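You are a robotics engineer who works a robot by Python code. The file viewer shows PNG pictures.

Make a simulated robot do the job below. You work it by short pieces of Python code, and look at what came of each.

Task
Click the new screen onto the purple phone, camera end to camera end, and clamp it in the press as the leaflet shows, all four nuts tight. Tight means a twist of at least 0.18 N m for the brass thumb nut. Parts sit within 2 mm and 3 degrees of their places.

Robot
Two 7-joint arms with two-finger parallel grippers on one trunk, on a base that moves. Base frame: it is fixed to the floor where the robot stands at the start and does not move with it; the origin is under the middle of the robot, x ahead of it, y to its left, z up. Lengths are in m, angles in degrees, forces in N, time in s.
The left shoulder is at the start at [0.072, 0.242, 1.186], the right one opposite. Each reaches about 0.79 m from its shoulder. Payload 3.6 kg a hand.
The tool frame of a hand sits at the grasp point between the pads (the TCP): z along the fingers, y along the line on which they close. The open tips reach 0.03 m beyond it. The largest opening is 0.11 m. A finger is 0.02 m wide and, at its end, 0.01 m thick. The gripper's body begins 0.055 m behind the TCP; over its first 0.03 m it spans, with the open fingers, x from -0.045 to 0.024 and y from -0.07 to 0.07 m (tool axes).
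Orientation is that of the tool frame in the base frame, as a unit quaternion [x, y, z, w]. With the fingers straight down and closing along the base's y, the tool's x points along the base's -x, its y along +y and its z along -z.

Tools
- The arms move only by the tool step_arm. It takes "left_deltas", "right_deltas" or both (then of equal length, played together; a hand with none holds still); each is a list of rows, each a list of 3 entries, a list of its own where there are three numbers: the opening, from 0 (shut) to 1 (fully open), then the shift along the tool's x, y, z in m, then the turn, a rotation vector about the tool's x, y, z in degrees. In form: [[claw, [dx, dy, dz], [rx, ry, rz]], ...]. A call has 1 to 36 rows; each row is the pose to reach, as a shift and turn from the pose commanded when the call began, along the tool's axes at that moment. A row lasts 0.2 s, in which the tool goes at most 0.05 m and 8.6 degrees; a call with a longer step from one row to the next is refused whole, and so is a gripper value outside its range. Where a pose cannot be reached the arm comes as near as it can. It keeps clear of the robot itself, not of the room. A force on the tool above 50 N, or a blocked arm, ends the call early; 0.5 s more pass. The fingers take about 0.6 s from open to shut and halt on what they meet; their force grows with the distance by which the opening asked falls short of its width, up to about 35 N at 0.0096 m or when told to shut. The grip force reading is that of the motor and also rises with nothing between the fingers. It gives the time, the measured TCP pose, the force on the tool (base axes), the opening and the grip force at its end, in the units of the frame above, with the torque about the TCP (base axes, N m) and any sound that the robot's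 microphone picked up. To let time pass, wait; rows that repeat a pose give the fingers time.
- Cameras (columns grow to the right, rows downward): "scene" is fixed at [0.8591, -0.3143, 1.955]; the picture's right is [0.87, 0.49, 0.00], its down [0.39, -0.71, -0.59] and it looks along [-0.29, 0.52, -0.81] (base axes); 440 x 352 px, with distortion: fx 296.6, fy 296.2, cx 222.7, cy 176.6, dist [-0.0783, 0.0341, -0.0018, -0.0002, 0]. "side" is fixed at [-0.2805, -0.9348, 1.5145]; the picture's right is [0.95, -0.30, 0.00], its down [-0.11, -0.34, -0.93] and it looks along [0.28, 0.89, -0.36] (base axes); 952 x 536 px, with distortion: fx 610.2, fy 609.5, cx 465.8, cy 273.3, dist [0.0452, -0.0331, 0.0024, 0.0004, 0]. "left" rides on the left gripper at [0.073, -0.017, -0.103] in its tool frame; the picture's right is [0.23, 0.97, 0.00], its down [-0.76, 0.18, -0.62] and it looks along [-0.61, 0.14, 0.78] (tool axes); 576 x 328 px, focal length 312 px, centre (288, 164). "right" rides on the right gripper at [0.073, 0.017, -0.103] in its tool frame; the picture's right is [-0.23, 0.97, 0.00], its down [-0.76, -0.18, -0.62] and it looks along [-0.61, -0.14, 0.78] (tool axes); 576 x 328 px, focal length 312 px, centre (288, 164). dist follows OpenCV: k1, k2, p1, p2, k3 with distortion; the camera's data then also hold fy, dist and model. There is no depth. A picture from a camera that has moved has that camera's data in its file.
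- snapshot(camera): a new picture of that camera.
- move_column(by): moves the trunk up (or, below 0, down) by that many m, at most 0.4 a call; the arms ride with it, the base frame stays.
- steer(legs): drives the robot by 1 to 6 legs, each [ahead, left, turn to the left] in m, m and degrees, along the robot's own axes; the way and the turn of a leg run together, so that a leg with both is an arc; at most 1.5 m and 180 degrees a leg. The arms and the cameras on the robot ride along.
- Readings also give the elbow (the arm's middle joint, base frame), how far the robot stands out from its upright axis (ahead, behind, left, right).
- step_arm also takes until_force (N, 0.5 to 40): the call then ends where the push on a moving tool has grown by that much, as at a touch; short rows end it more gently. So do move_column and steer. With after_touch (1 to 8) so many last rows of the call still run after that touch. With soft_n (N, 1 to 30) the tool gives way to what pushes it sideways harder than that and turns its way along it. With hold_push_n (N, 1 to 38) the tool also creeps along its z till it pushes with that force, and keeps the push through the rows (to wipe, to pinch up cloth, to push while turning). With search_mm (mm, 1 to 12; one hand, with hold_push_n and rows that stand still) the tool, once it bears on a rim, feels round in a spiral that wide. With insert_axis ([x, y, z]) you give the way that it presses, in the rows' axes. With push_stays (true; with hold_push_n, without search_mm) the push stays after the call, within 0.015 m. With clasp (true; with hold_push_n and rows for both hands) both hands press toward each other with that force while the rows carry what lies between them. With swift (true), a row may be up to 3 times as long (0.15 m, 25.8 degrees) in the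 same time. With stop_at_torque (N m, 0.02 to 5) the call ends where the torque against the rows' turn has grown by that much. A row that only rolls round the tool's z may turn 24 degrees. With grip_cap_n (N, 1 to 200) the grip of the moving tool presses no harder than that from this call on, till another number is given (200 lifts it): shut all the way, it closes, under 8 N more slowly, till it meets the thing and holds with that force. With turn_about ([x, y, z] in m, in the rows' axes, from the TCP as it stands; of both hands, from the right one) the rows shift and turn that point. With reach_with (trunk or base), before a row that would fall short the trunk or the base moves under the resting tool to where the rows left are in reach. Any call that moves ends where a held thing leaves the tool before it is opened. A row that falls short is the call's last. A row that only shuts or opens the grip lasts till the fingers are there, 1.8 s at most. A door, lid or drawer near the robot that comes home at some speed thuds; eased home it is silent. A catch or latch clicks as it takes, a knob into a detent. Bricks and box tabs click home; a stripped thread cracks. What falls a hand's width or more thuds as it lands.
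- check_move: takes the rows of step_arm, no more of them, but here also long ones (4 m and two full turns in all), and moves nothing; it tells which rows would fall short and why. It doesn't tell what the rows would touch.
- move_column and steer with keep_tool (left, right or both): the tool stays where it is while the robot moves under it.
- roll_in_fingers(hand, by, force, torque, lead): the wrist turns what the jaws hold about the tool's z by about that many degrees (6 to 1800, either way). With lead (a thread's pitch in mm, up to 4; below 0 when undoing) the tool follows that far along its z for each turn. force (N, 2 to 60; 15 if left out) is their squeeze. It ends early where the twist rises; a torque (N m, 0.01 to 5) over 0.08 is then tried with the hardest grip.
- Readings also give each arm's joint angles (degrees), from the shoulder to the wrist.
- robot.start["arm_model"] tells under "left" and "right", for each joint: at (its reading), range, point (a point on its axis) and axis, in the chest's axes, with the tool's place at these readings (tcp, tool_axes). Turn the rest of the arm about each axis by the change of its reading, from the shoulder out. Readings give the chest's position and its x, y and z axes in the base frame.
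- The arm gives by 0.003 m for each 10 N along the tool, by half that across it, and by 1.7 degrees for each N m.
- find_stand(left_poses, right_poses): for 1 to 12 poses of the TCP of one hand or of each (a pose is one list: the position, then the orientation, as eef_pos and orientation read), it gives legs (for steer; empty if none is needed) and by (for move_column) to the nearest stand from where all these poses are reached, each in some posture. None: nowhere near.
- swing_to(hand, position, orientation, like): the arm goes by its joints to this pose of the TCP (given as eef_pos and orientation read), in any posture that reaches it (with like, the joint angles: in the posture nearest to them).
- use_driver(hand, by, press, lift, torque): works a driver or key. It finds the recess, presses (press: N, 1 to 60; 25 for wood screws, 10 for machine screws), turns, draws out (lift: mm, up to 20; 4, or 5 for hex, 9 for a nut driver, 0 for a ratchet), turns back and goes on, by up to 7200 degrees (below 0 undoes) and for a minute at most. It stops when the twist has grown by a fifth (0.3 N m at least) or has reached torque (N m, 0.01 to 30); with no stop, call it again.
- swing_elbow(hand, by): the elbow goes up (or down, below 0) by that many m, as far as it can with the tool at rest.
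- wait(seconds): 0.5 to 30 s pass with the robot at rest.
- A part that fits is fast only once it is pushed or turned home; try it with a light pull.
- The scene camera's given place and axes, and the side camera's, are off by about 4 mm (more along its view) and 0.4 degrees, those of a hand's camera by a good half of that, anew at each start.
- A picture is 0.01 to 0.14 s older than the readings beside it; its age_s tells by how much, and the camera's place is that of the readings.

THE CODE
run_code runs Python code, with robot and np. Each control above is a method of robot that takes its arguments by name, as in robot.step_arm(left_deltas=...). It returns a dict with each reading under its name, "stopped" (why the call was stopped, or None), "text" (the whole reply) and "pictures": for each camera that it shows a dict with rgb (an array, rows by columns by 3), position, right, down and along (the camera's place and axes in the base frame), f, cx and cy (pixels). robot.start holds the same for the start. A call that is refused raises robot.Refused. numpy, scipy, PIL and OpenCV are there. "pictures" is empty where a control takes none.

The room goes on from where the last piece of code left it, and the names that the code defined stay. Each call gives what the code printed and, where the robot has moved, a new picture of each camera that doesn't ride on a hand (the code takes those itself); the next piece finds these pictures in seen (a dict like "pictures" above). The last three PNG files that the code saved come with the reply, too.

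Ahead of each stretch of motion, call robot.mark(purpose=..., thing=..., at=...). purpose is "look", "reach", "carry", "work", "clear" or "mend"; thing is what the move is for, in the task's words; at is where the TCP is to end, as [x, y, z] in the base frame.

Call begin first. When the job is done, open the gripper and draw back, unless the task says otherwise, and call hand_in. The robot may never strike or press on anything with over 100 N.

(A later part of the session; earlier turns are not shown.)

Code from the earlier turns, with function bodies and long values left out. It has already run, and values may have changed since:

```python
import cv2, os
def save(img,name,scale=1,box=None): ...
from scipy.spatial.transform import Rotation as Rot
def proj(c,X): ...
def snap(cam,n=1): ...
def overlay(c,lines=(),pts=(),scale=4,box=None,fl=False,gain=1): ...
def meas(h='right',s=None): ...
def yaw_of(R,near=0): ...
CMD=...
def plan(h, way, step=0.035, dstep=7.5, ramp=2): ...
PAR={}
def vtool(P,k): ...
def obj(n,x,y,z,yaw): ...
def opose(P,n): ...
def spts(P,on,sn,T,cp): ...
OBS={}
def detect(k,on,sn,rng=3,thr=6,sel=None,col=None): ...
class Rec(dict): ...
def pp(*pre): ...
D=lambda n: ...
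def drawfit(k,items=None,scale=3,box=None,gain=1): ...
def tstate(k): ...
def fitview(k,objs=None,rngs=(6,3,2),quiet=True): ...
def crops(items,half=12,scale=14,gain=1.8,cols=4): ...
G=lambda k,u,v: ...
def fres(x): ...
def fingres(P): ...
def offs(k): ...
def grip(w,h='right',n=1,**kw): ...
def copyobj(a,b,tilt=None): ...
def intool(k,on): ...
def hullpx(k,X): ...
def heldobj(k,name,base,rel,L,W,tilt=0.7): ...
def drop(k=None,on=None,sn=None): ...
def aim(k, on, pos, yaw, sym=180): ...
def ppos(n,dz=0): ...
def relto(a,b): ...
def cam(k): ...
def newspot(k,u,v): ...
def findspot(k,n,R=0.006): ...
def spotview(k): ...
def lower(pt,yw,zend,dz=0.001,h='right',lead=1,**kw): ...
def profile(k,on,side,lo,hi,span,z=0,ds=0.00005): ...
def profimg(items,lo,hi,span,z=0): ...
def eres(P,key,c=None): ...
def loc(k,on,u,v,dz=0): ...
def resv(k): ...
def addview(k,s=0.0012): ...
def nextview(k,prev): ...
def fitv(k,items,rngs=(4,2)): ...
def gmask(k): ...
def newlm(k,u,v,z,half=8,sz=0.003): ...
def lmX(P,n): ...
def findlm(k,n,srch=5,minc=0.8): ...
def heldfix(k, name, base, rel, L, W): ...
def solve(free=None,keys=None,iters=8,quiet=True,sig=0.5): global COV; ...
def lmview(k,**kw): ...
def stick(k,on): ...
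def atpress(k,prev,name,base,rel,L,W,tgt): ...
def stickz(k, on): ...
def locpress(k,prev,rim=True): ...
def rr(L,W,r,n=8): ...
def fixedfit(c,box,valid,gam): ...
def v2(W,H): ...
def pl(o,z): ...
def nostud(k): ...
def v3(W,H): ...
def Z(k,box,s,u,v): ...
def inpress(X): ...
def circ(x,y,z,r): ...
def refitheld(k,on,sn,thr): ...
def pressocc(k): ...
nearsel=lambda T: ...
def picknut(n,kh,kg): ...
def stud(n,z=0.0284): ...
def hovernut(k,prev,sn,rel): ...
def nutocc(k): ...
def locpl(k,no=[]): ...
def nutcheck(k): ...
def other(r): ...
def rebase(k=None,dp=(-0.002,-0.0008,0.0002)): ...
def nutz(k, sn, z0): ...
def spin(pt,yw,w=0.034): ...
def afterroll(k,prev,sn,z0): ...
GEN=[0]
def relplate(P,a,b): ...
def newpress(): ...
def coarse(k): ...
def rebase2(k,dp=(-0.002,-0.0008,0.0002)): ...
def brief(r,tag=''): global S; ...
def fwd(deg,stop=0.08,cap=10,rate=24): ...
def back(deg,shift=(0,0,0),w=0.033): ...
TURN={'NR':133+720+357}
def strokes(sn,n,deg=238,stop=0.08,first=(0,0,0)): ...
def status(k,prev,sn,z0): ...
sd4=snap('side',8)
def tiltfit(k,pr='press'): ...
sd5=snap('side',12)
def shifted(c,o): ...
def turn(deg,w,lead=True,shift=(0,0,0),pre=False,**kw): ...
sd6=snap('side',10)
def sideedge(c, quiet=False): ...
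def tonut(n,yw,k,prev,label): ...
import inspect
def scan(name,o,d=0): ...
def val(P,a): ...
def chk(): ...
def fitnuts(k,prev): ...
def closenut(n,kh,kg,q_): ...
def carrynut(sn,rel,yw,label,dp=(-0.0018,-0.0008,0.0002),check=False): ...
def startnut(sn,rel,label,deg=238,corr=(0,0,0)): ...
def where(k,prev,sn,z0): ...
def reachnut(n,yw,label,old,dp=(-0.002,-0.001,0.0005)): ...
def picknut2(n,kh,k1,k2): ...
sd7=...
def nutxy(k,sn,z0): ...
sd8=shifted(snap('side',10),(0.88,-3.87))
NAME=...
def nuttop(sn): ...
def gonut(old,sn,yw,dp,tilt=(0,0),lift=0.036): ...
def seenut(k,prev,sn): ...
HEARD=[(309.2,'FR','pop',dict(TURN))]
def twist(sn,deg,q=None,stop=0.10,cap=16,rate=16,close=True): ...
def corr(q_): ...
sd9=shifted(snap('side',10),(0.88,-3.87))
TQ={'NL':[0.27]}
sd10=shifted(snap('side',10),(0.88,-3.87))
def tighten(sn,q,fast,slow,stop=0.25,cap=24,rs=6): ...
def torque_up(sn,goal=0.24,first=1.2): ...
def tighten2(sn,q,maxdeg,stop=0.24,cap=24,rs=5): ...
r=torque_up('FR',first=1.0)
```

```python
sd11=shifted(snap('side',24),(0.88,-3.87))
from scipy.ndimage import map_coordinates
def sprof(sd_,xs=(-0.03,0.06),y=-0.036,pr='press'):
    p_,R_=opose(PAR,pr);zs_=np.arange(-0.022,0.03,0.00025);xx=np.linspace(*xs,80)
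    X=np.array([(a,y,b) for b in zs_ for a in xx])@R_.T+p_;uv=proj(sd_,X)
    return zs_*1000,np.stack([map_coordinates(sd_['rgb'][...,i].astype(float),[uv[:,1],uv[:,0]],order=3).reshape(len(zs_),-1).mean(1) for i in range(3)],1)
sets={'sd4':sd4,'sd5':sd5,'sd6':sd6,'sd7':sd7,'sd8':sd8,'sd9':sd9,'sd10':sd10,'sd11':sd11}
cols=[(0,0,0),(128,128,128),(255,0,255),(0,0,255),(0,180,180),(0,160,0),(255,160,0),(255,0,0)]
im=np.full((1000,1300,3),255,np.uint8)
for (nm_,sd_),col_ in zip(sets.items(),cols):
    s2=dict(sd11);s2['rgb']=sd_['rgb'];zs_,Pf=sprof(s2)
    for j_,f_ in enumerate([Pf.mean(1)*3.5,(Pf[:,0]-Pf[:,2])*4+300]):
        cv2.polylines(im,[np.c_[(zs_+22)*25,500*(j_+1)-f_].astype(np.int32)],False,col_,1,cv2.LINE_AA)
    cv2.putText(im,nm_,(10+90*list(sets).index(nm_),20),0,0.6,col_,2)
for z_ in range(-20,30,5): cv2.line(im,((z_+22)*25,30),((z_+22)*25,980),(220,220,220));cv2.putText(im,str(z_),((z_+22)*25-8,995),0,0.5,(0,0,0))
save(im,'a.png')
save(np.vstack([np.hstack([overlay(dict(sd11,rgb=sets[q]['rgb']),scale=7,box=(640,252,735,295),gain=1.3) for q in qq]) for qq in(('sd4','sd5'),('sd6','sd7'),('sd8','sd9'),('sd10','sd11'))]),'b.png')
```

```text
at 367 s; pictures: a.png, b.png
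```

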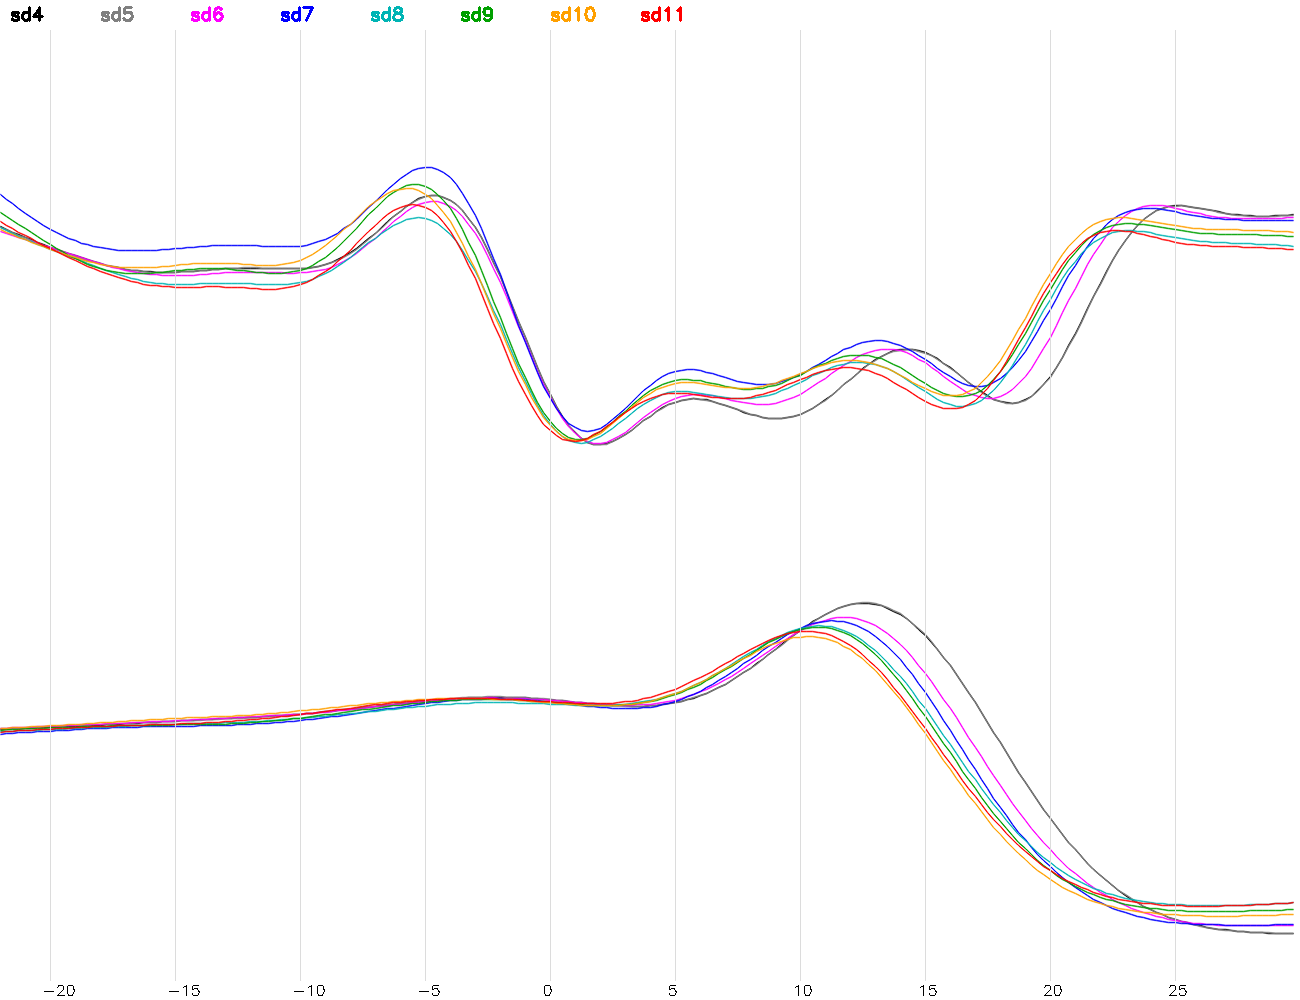

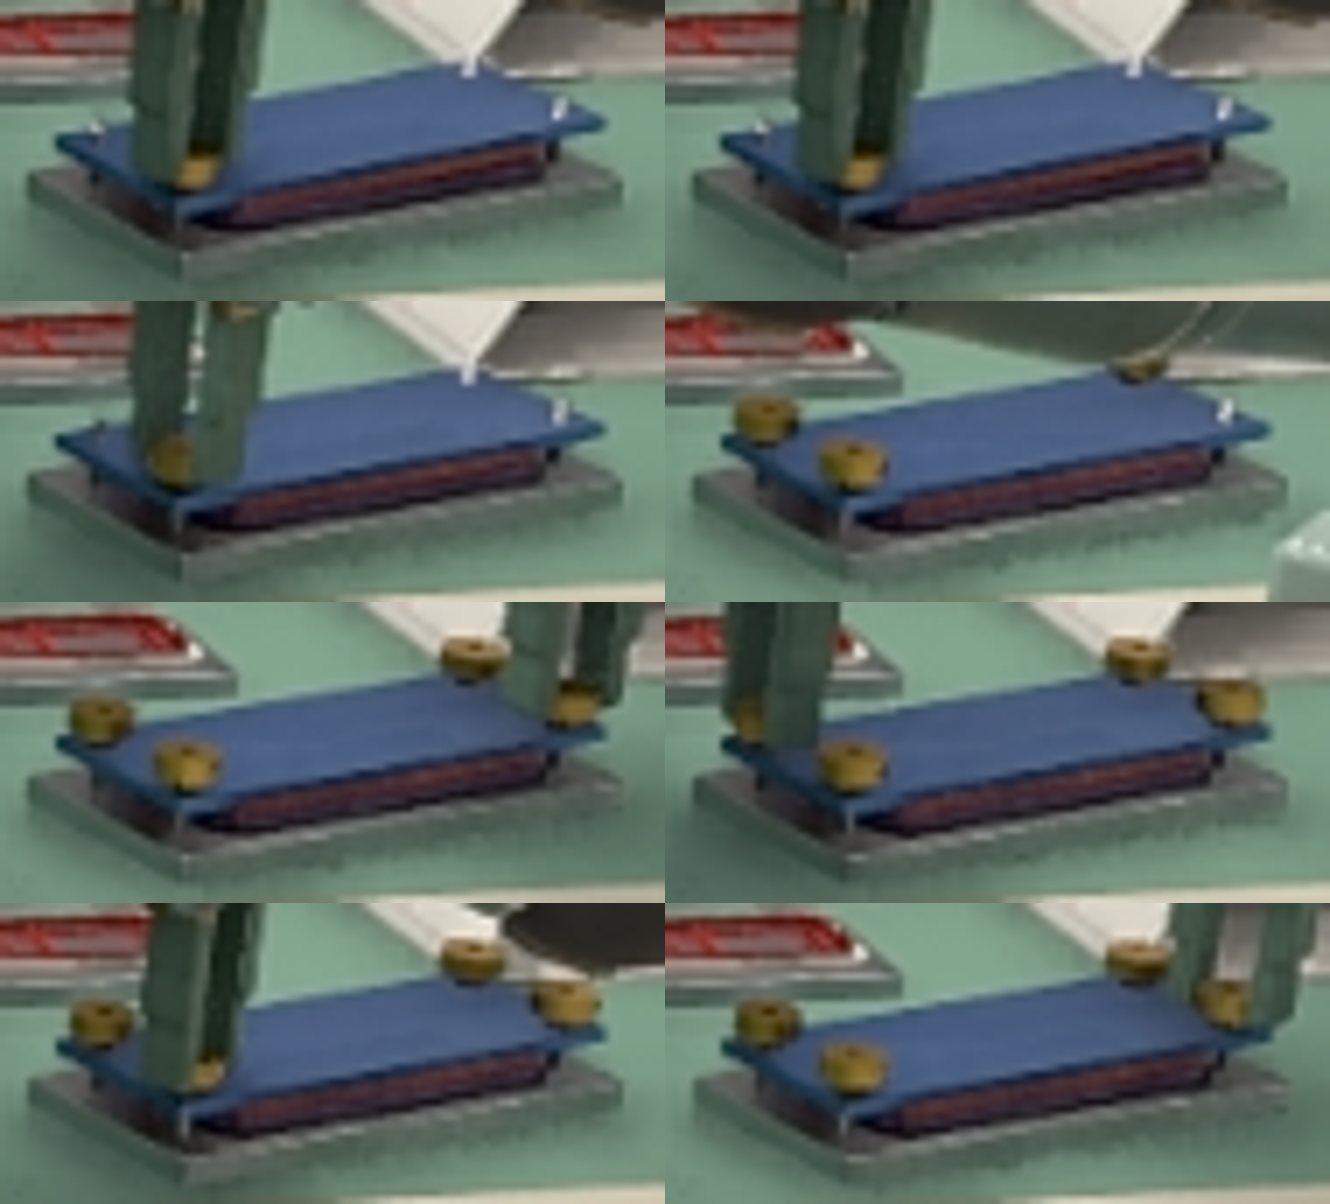

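```python
def edgez(zs_,f_,lo,hi,sg):
    g=np.gradient(f_,zs_)*sg;m=(zs_>=lo)&(zs_<=hi);g=np.clip(g[m]-0.4*g[m].max(),0,None);return (g*zs_[m]).sum()/g.sum()
def layers(rgb,tag):
    s2=dict(sd11,rgb=rgb);out=[]
    for xs in((-0.05,-0.015),(-0.015,0.025),(0.025,0.062)):
        zs_,Pf=sprof(s2,xs);L_=Pf@[.3,.59,.11]
        b=edgez(zs_,L_,-5,1.5,-1);out.append('base %.2f plate %.2f padlo %.2f'%(b,edgez(zs_,L_,16.5,25,1)-b,edgez(zs_,L_,8.3,13.5,1)-b))
    zs_,Pf=sprof(s2,(-0.01,0.05),y=0.0388);L_=Pf@[.3,.59,.11];zs2,P2=sprof(s2,(-0.01,0.05));b=edgez(zs2,P2@[.3,.59,.11],-5,1.5,-1)
    print(tag,' | '.join(out),'| left %.2f'%(edgez(zs_,L_,15,26,1)-b))
for nm_,sd_ in sets.items(): layers(sd_['rgb'],nm_.ljust(4))
q_=seenut('r74','r73','FR');nutxy('r74','FL',0.0061);nutxy('r73','FL',0.0061)
save(np.vstack([overlay(cam(q),scale=5,box=(100,0,370,110),fl=True,gain=1.6) for q in('r73','r74')]),'a.png')
```

```text
sd4  base -1.51 plate 22.05 padlo 12.59 | base -1.28 plate 22.72 padlo 12.70 | base -1.11 plate 23.20 padlo 13.19 | left 23.98
sd5  base -1.50 plate 22.04 padlo 12.55 | base -1.27 plate 22.71 padlo 12.71 | base -1.11 plate 23.20 padlo 13.19 | left 23.98
sd6  base -1.45 plate 21.79 padlo 12.75 | base -1.31 plate 22.10 padlo 12.16 | base -1.16 plate 21.89 padlo 12.35 | left 23.01
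sd7  base -2.00 plate 21.91 padlo 12.53 | base -1.61 plate 21.84 padlo 12.30 | base -1.54 plate 22.00 padlo 12.51 | left 23.03
sd8  base -1.87 plate 21.25 padlo 11.95 | base -1.79 plate 21.44 padlo 11.61 | base -2.18 plate 21.64 padlo 12.50 | left 23.11
sd9  base -2.46 plate 21.74 padlo 12.40 | base -2.08 plate 21.61 padlo 12.25 | base -1.86 plate 21.31 padlo 12.05 | left 22.82
sd10 base -2.61 plate 21.39 padlo 12.27 | base -2.24 plate 21.57 padlo 12.08 | base -1.96 plate 21.33 padlo 12.04 | left 22.71
sd11 base -2.22 plate 21.07 padlo 11.56 | base -2.21 plate 21.43 padlo 11.86 | base -2.23 plate 21.47 padlo 12.05 | left 22.59
plateN/pl:39,0.05 press/base:41,0.10
{'lm0': 0.98, 'lm1': 0.98, 'lm4': 0.97, 'lm16': 0.97}
r74 tool [925.  426.  919.7] yaw -156.62 tilt [ 0.01  0.22 -0.  ] | minus cmd [-3.5 -0.7 -4.3] [-0.27  0.54  0.09]
press rel press_13 [ 0.06 -0.19 -0.  ] yaw -0.15 normal deg [0. 0.]
plateN rel press [-0.92  0.07 20.17] yaw 0.12 normal deg [0. 0.]
FR [('nh', 12, 0.13), ('nut', 10, 0.37)] nut - model stud [ 0.22 -0.08  6.07]
nut in tool [-0.55 -0.27 21.27]
FL [('nh', 12, 0.34), ('nut', 31, 0.26)] nut - model stud [0.28 0.26 6.1 ]
FL [('nh', 12, 0.24), ('nut', 32, 0.56)] nut - model stud [0.04 0.61 6.1 ]
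at 367 s; pictures: a.png
```

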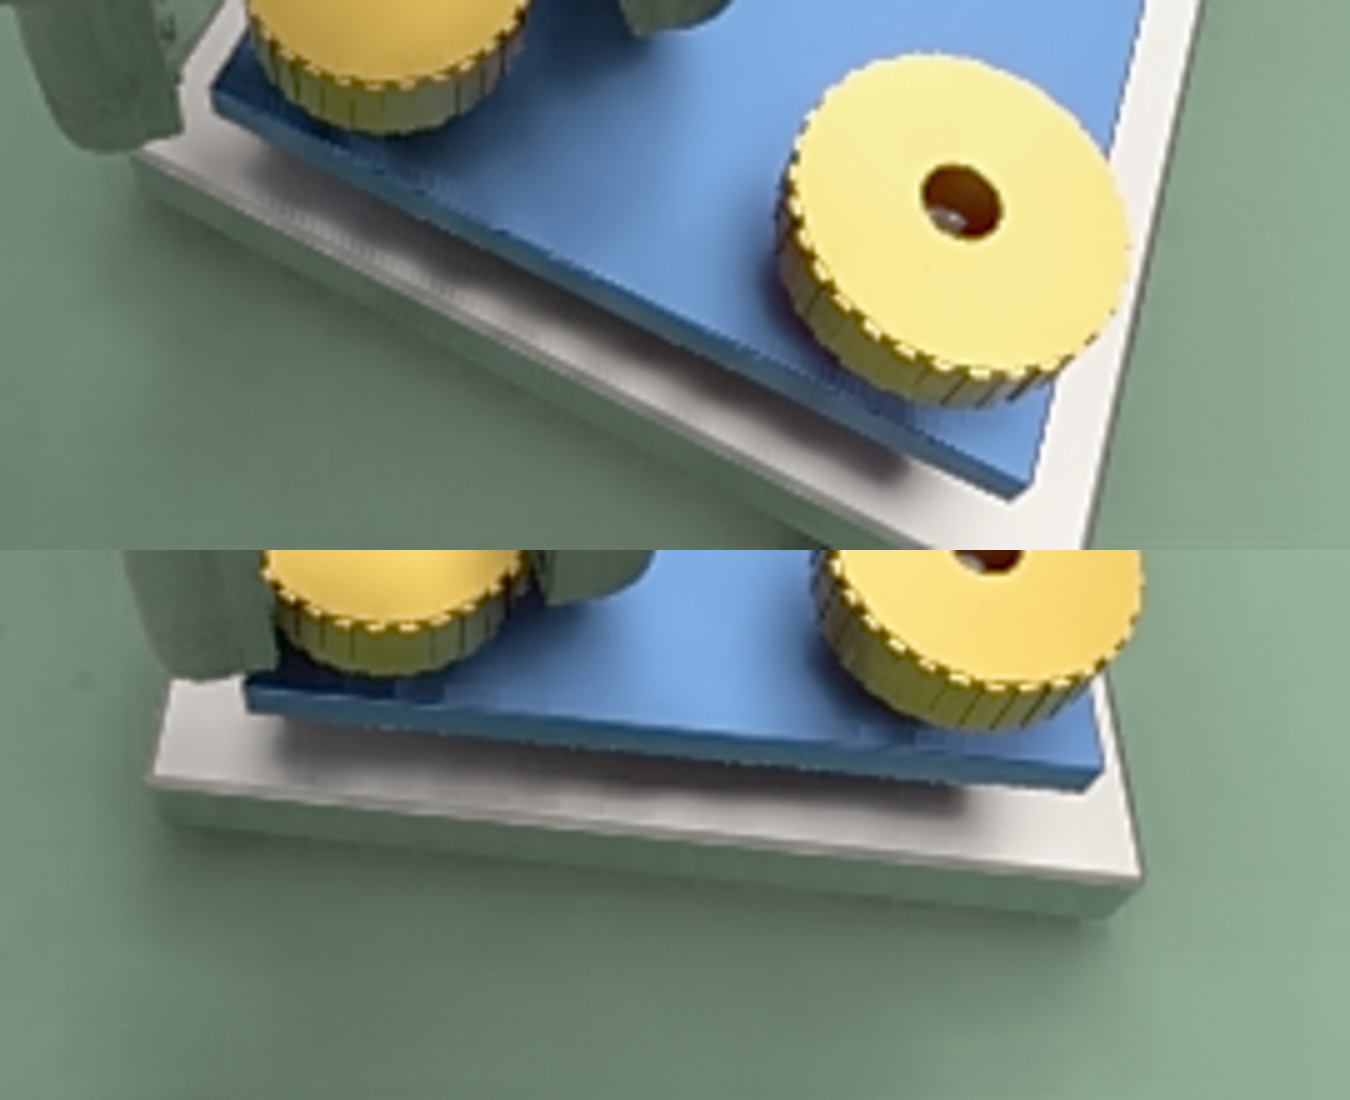

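```python
drop('r74','plateN')
robot.mark(purpose='mend',thing=NAME['FR'],at=[float(a) for a in meas()[0]])
for st in(-12,-5,-3,-3,-4,-5):
    r=twist('FR',st,stop=0.45,cap=24,rate=2.5,close=False)
    if r.get('heard') or r['stopped']: break
print(TURN)
```

```text
FR -12 -> 4.49 turns t 368.1 [925.  427.3 918.9] yaw -145 j7 -12.5 el 1.1631 F [-1.4, -1.3, -0.3] T [0.05, -0.02, -0.03] w 0.0234  
FR -5 -> 4.48 turns t 368.7 [924.9 427.3 919. ] yaw -140 j7 -17.1 el 1.165 F [-0.3, 1.0, -0.2] T [-0.03, -0.04, -0.02] w 0.0234  
FR -3 -> 4.47 turns t 369.3 [924.9 427.3 919. ] yaw -137 j7 -20.3 el 1.165 F [1.8, 1.0, -0.4] T [0.01, -0.05, -0.11] w 0.0234 snap 
{'NR': np.float64(1649.5742426645118), 'FL': np.float64(1616.3857279953115), 'NL': np.float64(1571.6521737807295), 'FR': np.float64(1609.705342072466)}
at 369 s; pictures: scene, side
```

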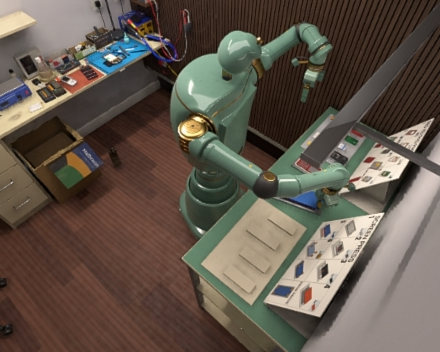

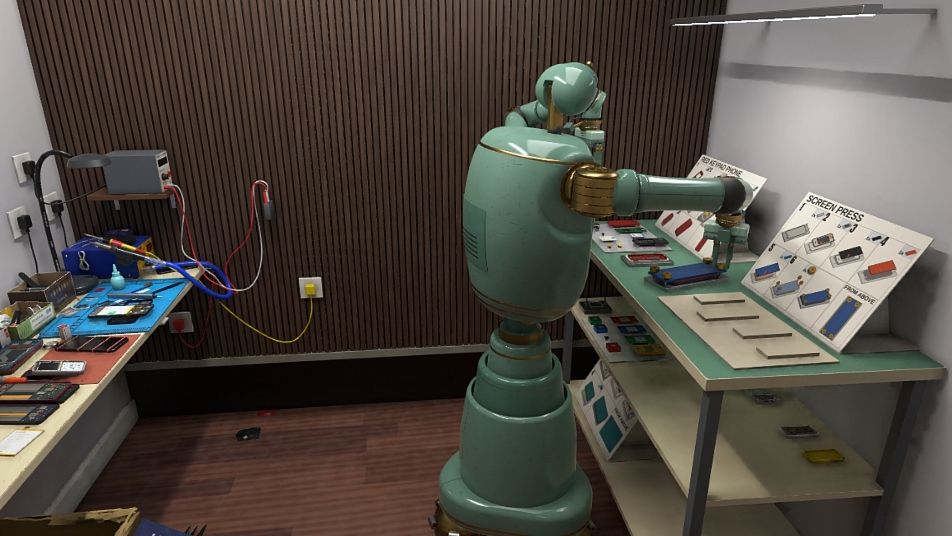

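```python
for st in(-1.2,-1.5,-2,-3):
    r=twist('FR',st,stop=0.5,cap=24,rate=1.5,close=False)
    if r.get('heard') or r['stopped']: break
```

```text
FR -1 -> 4.47 turns t 369.7 [925.  427.3 919. ] yaw -136 j7 -21.2 el 1.1661 F [-0.6, 1.0, 0.3] T [0.0, -0.01, -0.12] w 0.0234  
FR -2 -> 4.46 turns t 370.4 [925.  427.3 919. ] yaw -134 j7 -23.0 el 1.167 F [-2.6, -0.4, -0.1] T [-0.06, 0.03, -0.03] w 0.0234  
FR -2 -> 4.46 turns t 371.2 [925.  427.3 919. ] yaw -132 j7 -25.2 el 1.167 F [-1.5, -0.6, 0.3] T [-0.02, -0.05, 0.07] w 0.0234  
FR -3 -> 4.45 turns t 371.9 [925.  427.3 919. ] yaw -129 j7 -27.9 el 1.1662 F [0.4, 0.7, 0.0] T [0.02, -0.03, -0.05] w 0.0234
at 372 s; pictures: scene, side
```

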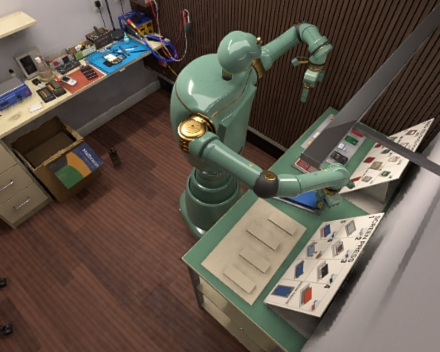

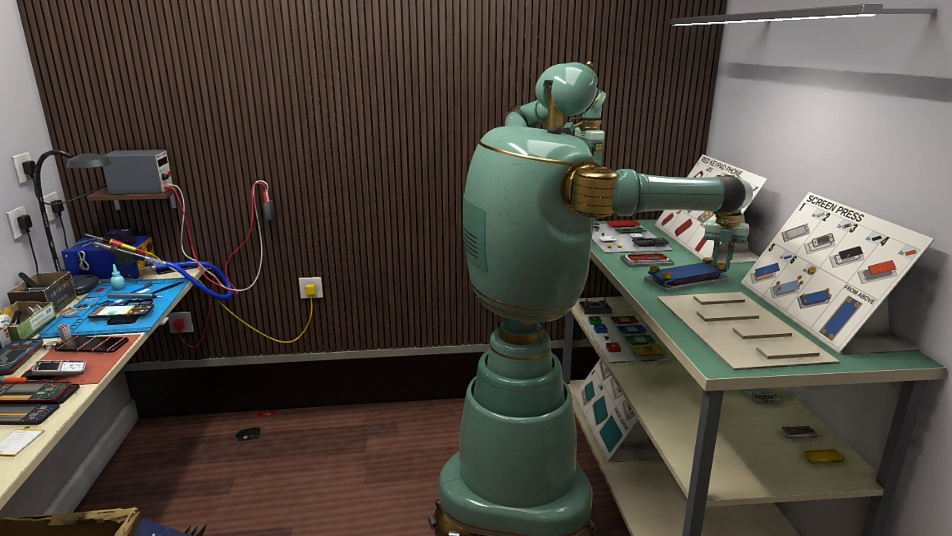

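```python
robot.mark(purpose='work',thing=NAME['FR'],at=[float(a) for a in meas()[0]])
st=1.2
for i in range(10):
    r=twist('FR',st,stop=0.5,cap=24,rate=1.5,close=False);t_=r['right_torque'][2]
    if r.get('heard') or r['stopped'] or t_>=0.22: break
    st=float(np.clip((0.29-t_)/0.25,0.35,1.1))
```

```text
FR +1 -> 4.45 turns t 372.3 [925.  427.3 919. ] yaw -130 j7 -27.1 el 1.1662 F [0.9, 1.8, 0.7] T [0.07, 0.04, 0.06] w 0.0234  
FR +1 -> 4.46 turns t 372.6 [925.  427.3 919. ] yaw -131 j7 -26.3 el 1.1669 F [1.2, 1.2, 1.6] T [-0.02, -0.02, 0.06] w 0.0234  
FR +1 -> 4.46 turns t 372.9 [925.  427.3 919. ] yaw -132 j7 -25.5 el 1.1669 F [1.5, 1.6, 1.2] T [0.0, 0.0, 0.1] w 0.0234  
FR +1 -> 4.46 turns t 373.2 [925.  427.3 919. ] yaw -132 j7 -24.8 el 1.1691 F [1.1, 0.7, 1.6] T [0.02, -0.01, 0.17] w 0.0234  
FR +0 -> 4.46 turns t 373.5 [925.  427.3 919. ] yaw -133 j7 -24.3 el 1.165 F [-0.3, 0.5, 2.1] T [0.08, -0.02, 0.18] w 0.0234  
FR +0 -> 4.46 turns t 373.9 [925.  427.2 919. ] yaw -133 j7 -24.0 el 1.1658 F [1.0, -0.3, 0.3] T [-0.01, -0.03, 0.2] w 0.0234  
FR +0 -> 4.46 turns t 374.3 [925.  427.3 919. ] yaw -134 j7 -23.0 el 1.1637 F [1.1, 1.5, -0.2] T [-0.07, 0.0, 0.02] w 0.0234 pop
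at 374 s; pictures: scene, side
```

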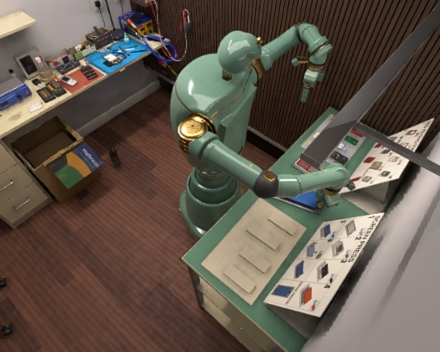

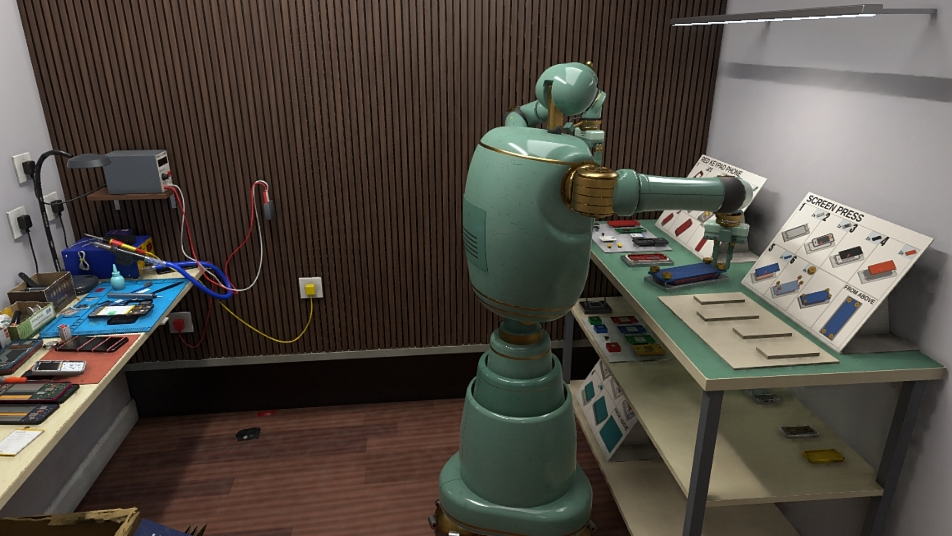

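```python
robot.mark(purpose='mend',thing=NAME['FR'],at=[float(a) for a in meas()[0]])
for st in(-6,-24):
    r=twist('FR',st,stop=0.5,cap=24,rate=4,close=False)
print(TURN)
```

```text
FR -6 -> 4.45 turns t 374.9 [925.  427.3 919. ] yaw -128 j7 -28.5 el 1.1636 F [1.0, 0.2, 0.2] T [0.02, 0.0, -0.07] w 0.0234 snap 
FR -24 -> 4.38 turns t 376.6 [924.9 427.3 919. ] yaw -104 j7 -51.9 el 1.1723 F [1.3, 1.6, 0.6] T [0.0, -0.03, 0.0] w 0.0234  
{'NR': np.float64(1649.5742426645118), 'FL': np.float64(1616.3857279953115), 'NL': np.float64(1571.6521737807295), 'FR': np.float64(1577.0853420724661)}
at 377 s; pictures: scene, side
```

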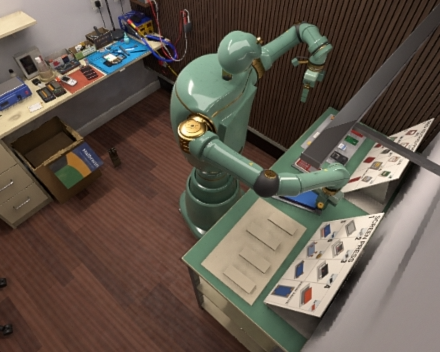

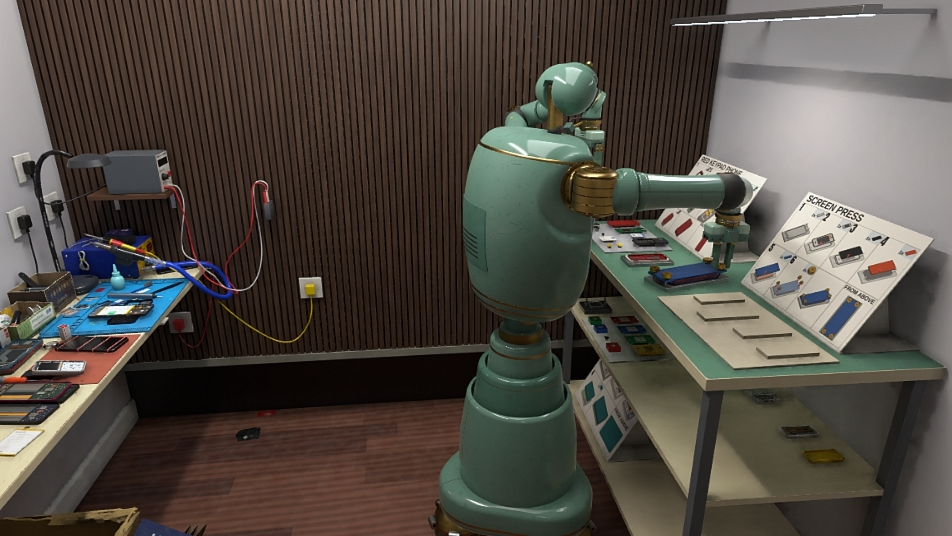

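```python
exec(inspect.getsource(globals()['tighten2']).replace('tighten2','tighten2_old'))
def gonut(old,sn,yw,dp,lift=0.036,purpose='reach'):
    c=CMD['right'];p0=c['p'].copy();y0=c['yaw'];pt=nuttop(sn)+[0,0,0.0218]-np.array(dp)
    mid=lambda f,z:np.r_[(p0*(1-f)+pt*f)[:2],z];yy=lambda f:y0*(1-f)+yw*f
    way=[(mid(0.004,p0[2]+0.018),yy(0.03),.04),(mid(0.5,max(p0[2],pt[2])+lift),yy(0.52),.04),(mid(0.995,pt[2]+0.02),yw,.04),(pt,yw,.04)]
    Q=plan('right',way,0.017 if np.linalg.norm(pt-p0)>0.1 else 0.011,8.4);rows=[[0.04/0.11,[float(a) for a in c['R'].inv().apply(q[:3]-p0)],[0,0,float(y0-q[3])]] for q in Q]
    t_=robot.check_move(right_deltas=rows)['text'];print(len(rows),t_)
    if 'every row is in reach' not in t_: return
    robot.mark(purpose='clear',thing=NAME[old],at=[float(a) for a in meas()[0]]);r=robot.step_arm(right_deltas=[[0.04/0.11,[0,0,0],[0,0,0]]],grip_cap_n=200);c['w']=0.04;brief(r,'open')
    if r.get('heard'): HEARD.append((r['t'],'open '+old,r['heard'],dict(TURN)));return
    robot.mark(purpose=purpose,thing=NAME[sn],at=[float(a) for a in nuttop(sn)+[0,0,0.0218]])
    r=robot.step_arm(right_deltas=rows);c.update(p=pt,R=c['R']*Rot.from_rotvec([0,0,y0-yw],degrees=True),yaw=yw,w=0.04);brief(r,'at '+sn)
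    if r.get('heard'): HEARD.append((r['t'],'to '+sn,r['heard'],dict(TURN)))
    return r
def seenut(k,prev,sn):
    newpress();nextview(k,prev);locpl(k)
    if abs(relplate(PAR,'plateN','press')[0]-0.0002)>0.0007 and (k,'press','base') in OBS and len(OBS[(k,'press','base')])>25: drop(k,'plateN');solve()
    relto('press','press_%d'%(GEN[0]-1));relto('plateN','press')
    pn=nutxy(k,sn,nuttop(sn)[2]-stud(sn)[2]+0.0004);p_,R_=vtool(PAR,k);q=R_.T@(pn-p_);print('nut in tool',(q*1000).round(2))
    save(drawfit(k,[('plateN','pl'),('press','base'),('nxy'+k+sn,'nut'),('nxy'+k+sn,'nh')],gain=1.2,scale=2),'a.png');return q
r=gonut('FR','NR',-107.5,(-0.0028,-0.0012,-0.0033),purpose='mend')
if r:
    q_=seenut('r75','r69','NR')
    if np.linalg.norm(q_[:2])<0.003:
        r=twist('NR',-2,corr(q_),stop=0.5,cap=24,rate=1)
        for st in(-6,-22): r=twist('NR',st,stop=0.5,cap=24,rate=4,close=False)
```

```text
16 every row is in reach
open t 377.1 [924.7 426.7 919.9] yaw -104 j7 -52.0 el 1.1736 F [0.4, -0.2, 0.2] T [-0.02, 0.0, -0.04] w 0.0403  
at NR t 380.8 [732.7 413.7 918.9] yaw -108 j7 -12.5 el 1.1699 F [0.2, -0.7, -0.7] T [-0.02, 0.01, 0.01] w 0.0403  
plateN/pl:26,0.05 mat/mat:7,0.13
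{'lm5': 0.94, 'lm8': 0.96, 'lm31': 0.93, 'lm33': 0.97, 'lm35': 0.94}
r75 tool [733.8 413.4 920.9] yaw -107.52 tilt [0.12 0.19 0.  ] | minus cmd [-3.6  0.3 -2.6] [-0.16  0.51 -0.02]
press rel press_14 [ 0.57  0.59 -0.  ] yaw 0.21 normal deg [0. 0.]
plateN rel press [ 0.29  0.21 19.94] yaw 0.09 normal deg [0. 0.]
NR [('nh', 12, 0.15), ('nut', 31, 0.25)] nut - model stud [-0.05 -0.27  6.42]
nut in tool [-0.91  1.93 22.03]
NR -2 -> 4.58 turns t 382.3 [733.8 412.2 920.2] yaw -106 j7 -14.2 el 1.1757 F [1.7, -2.1, 1.6] T [-0.09, -0.1, -0.16] w 0.0233  
NR -6 -> 4.56 turns t 383.1 [733.9 412.2 920. ] yaw -100 j7 -19.7 el 1.1772 F [4.2, -1.4, 1.2] T [-0.03, -0.03, -0.25] w 0.024  
NR -22 -> 4.50 turns t 384.7 [734.  413.2 920.5] yaw -78 j7 -40.5 el 1.1935 F [2.4, -0.4, 2.0] T [0.03, -0.08, -0.1] w 0.0251
at 385 s; pictures: scene, side, a.png
```

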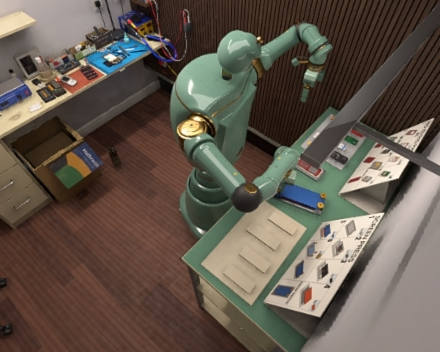

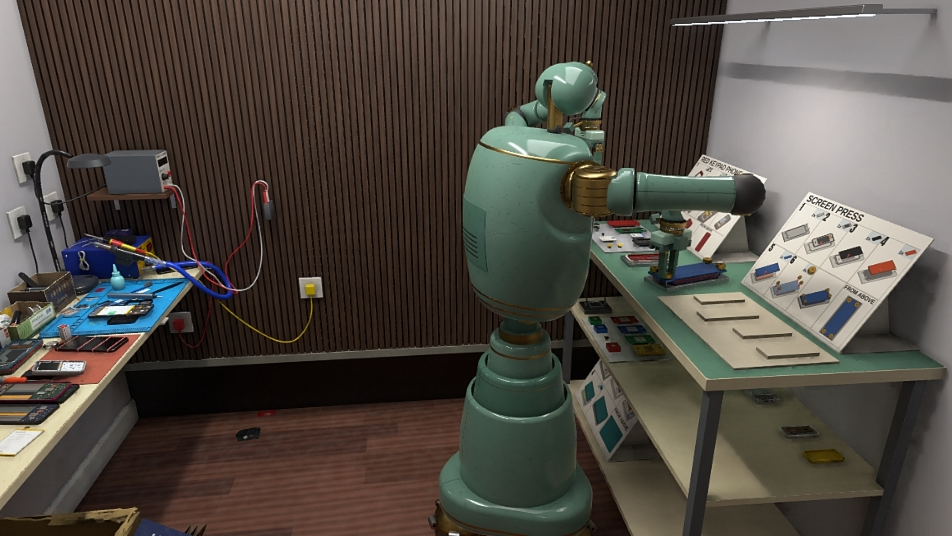

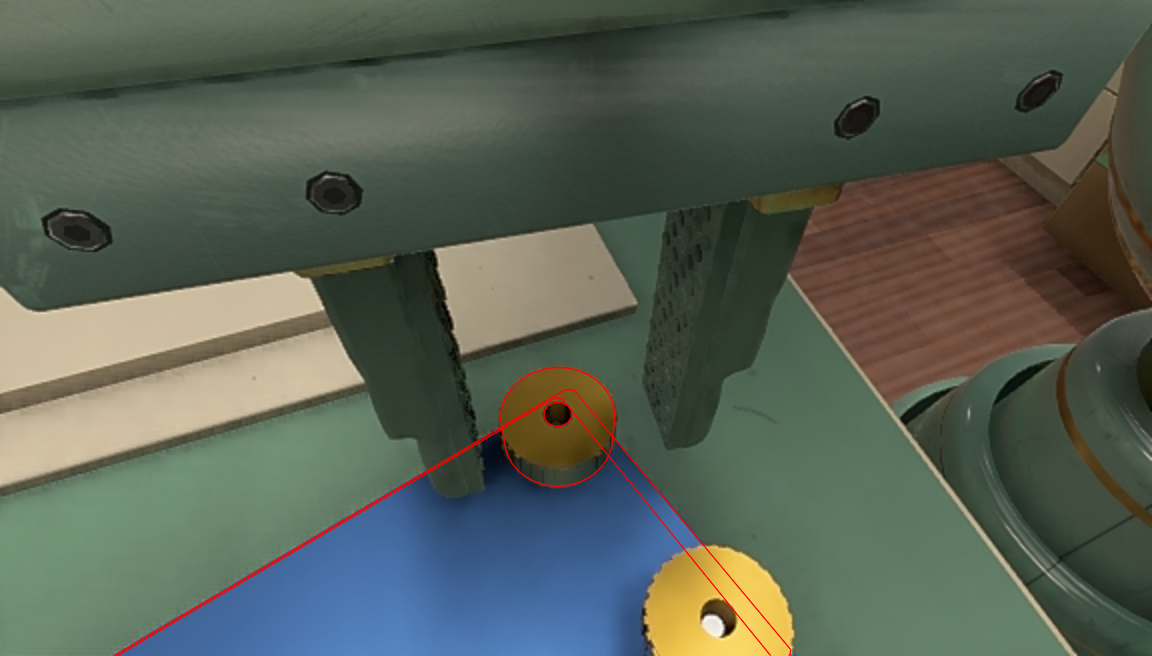

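```python
TURN['NR']+=30;keepT=TURN['NR']
robot.mark(purpose='work',thing=NAME['NR'],at=[float(a) for a in meas()[0]])
for st in(1.5,1.0,1.0,1.0):
    r=twist('NR',st,stop=0.5,cap=24,rate=1.5,close=False)
    if r.get('heard') or r['stopped'] or r['right_torque'][2]>=0.23: break
q_=seenut('r76','r75','NR')
save(np.hstack([overlay(cam(q),scale=6,box=(230,60,350,160),fl=True,gain=1.5) for q in('r75','r76')]),'b.png')
```

```text
NR +2 -> 4.59 turns t 385.1 [734.  413.3 920.5] yaw -79 j7 -39.4 el 1.1935 F [1.4, 0.3, 1.6] T [-0.02, -0.07, 0.17] w 0.0251  
NR +1 -> 4.59 turns t 385.5 [734.1 413.1 920.5] yaw -80 j7 -38.3 el 1.1867 F [2.8, 0.7, -0.5] T [0.02, -0.04, 0.2] w 0.0251  
NR +1 -> 4.59 turns t 386.0 [734.2 413.  920.6] yaw -81 j7 -37.4 el 1.1867 F [2.0, 1.4, -0.2] T [0.02, -0.03, 0.18] w 0.0251  
NR +1 -> 4.59 turns t 386.4 [734.2 412.9 920.6] yaw -82 j7 -36.7 el 1.1873 F [1.6, -0.2, -0.5] T [0.08, -0.08, 0.18] w 0.0251  
plateN/pl:31,0.05
{'lm32': 0.98, 'lm33': 0.98, 'lm34': 0.93, 'lm35': 0.94}
r76 tool [735.3 412.6 920.9] yaw -81.68 tilt [0.21 0.15 0.  ] | minus cmd [-3.   0.3 -2.3] [-0.07  0.47  0.32]
press rel press_15 [-0.13 -0.63  0.  ] yaw -0.27 normal deg [0. 0.]
plateN rel press [ 0.29  0.21 19.95] yaw 0.09 normal deg [0. 0.]
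NR [('nh', 10, 0.3), ('nut', 16, 0.15)] nut - model stud [ 0.12 -0.3   6.41]
nut in tool [-0.8  -0.21 22.06]
at 386 s; pictures: scene, side, a.png, b.png
```

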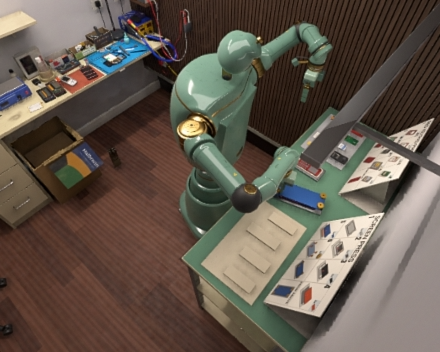

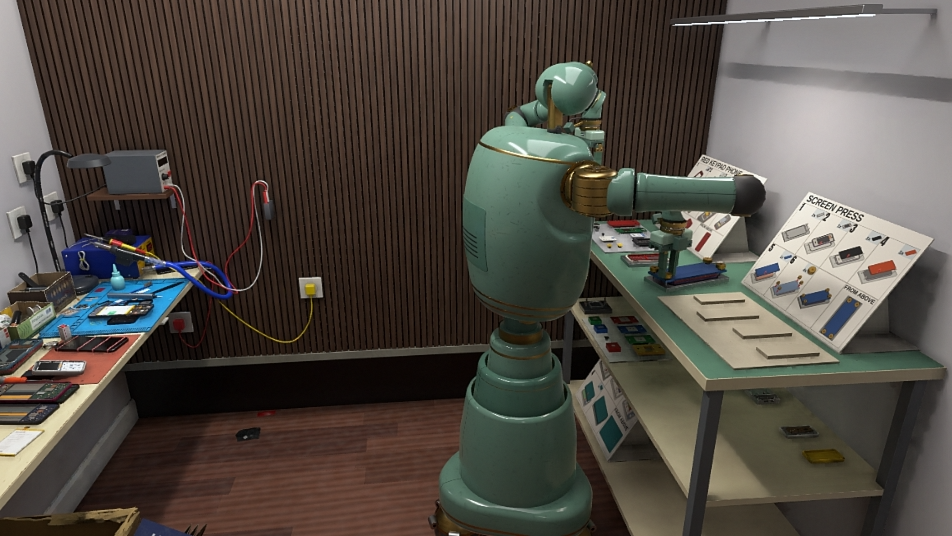

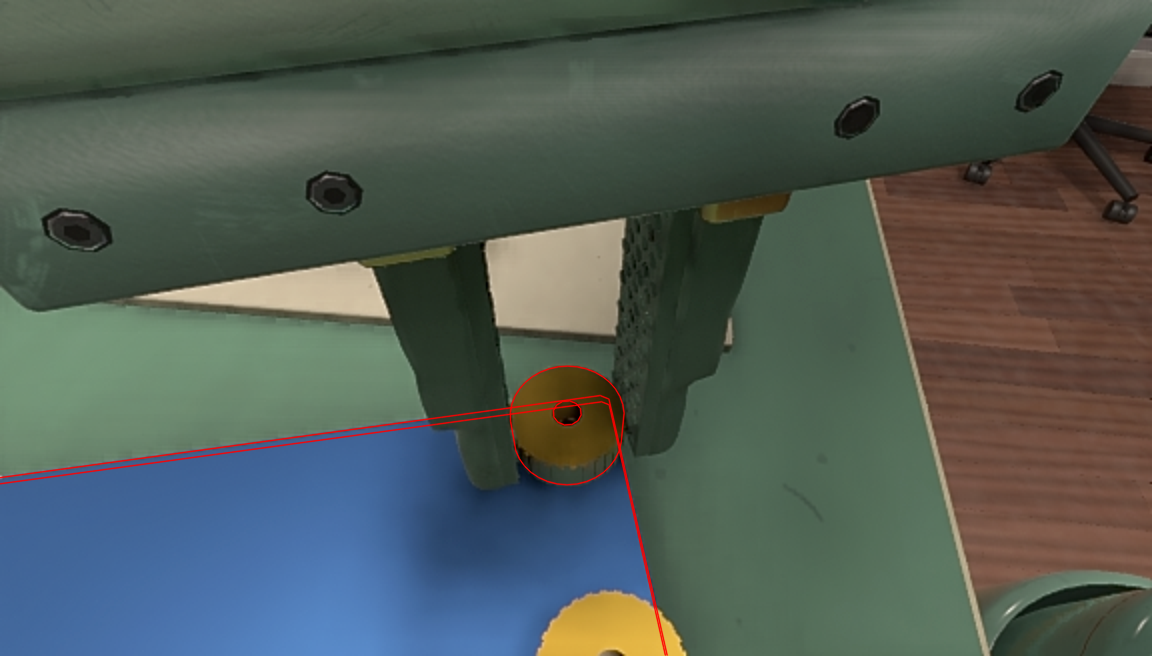

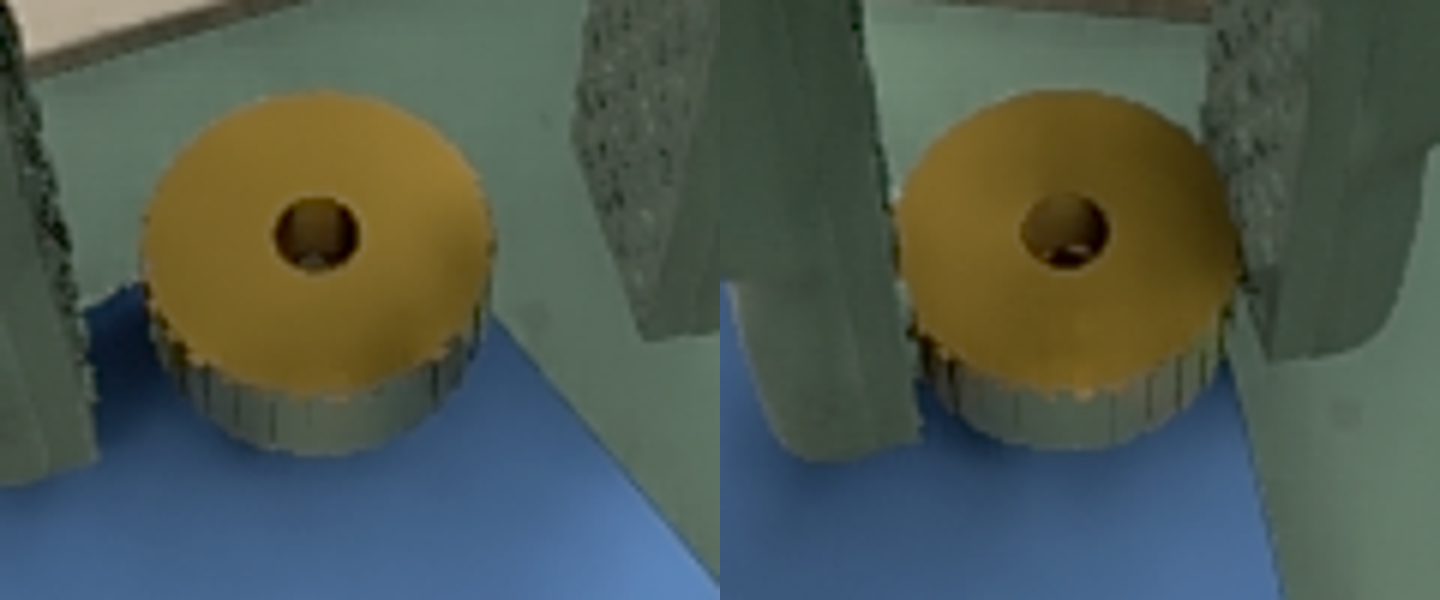

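```python
for i,st in enumerate((0.6,0.6,1.0)):
    r=twist('NR',st,stop=0.5,cap=200,rate=1.5,close=(i==0));print(r['right_grip_force'])
    if r.get('heard') or r['stopped'] or r['right_torque'][2]>=0.24: break
```

```text
NR +1 -> 4.60 turns t 386.9 [734.1 412.9 920.6] yaw -82 j7 -36.3 el 1.1873 F [1.8, 1.6, 0.0] T [-0.02, 0.0, 0.25] w 0.0245  
34.8
at 387 s; pictures: scene, side
```

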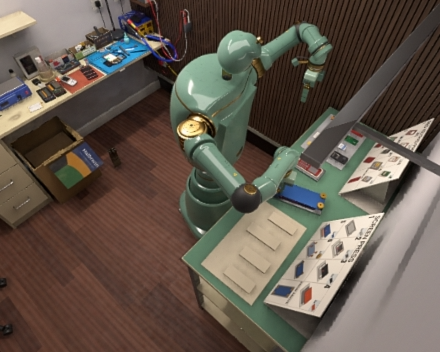

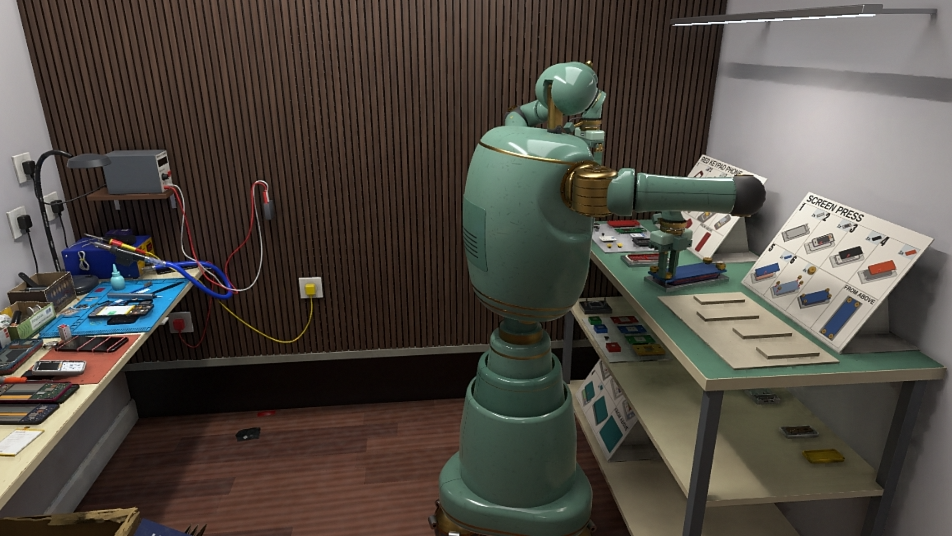

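```python
TURN['NR']=keepT;TQ['NR'].append(0.25)
r=gonut('NR','NL',-88,(-0.0032,0.0,-0.0026),lift=0.024)
if r:
    q_=seenut('r77','r76','NL')
    if np.linalg.norm(q_[:2])<0.003:
        robot.mark(purpose='work',thing=NAME['NL'],at=[float(a) for a in nuttop('NL')+[0,0,0.021]])
        r=twist('NL',1.5,np.r_[q_[:2]*0.8,corr(q_)[2]],stop=0.5,cap=200,rate=1)
```

```text
11 every row is in reach
open t 387.5 [733.8 412.5 920.4] yaw -83 j7 -35.8 el 1.1873 F [-0.8, -0.1, -0.3] T [-0.01, -0.04, 0.01] w 0.0397  
at NL t 390.1 [730.  464.8 919.5] yaw -88 j7 -26.6 el 1.1814 F [-0.2, 1.1, 0.3] T [-0.01, 0.01, -0.01] w 0.0397  
plateN/pl:45,0.57 press/base:27,0.30
{'lm34': 0.88}
r77 tool [730.7 465.4 922.3] yaw -87.94 tilt [-0.15  0.4  -0.  ] | minus cmd [-3.8  1.6 -0.7] [-0.43  0.72  0.06]
press rel press_16 [-0.12 -0.09 -0.  ] yaw -0.50 normal deg [0. 0.]
plateN rel press [ 0.41 -0.67 19.86] yaw -0.16 normal deg [0. 0.]
NL [('nh', 10, 0.25), ('nut', 34, 0.26)] nut - model stud [ 0.3  -0.84  6.63]
nut in tool [-1.33  0.79 23.28]
NL +2 -> 4.37 turns t 391.3 [729.8 464.  920. ] yaw -90 j7 -25.2 el 1.181 F [1.0, 0.8, 1.6] T [-0.01, 0.0, 0.01] w 0.0234
at 391 s; pictures: scene, side, a.png
```

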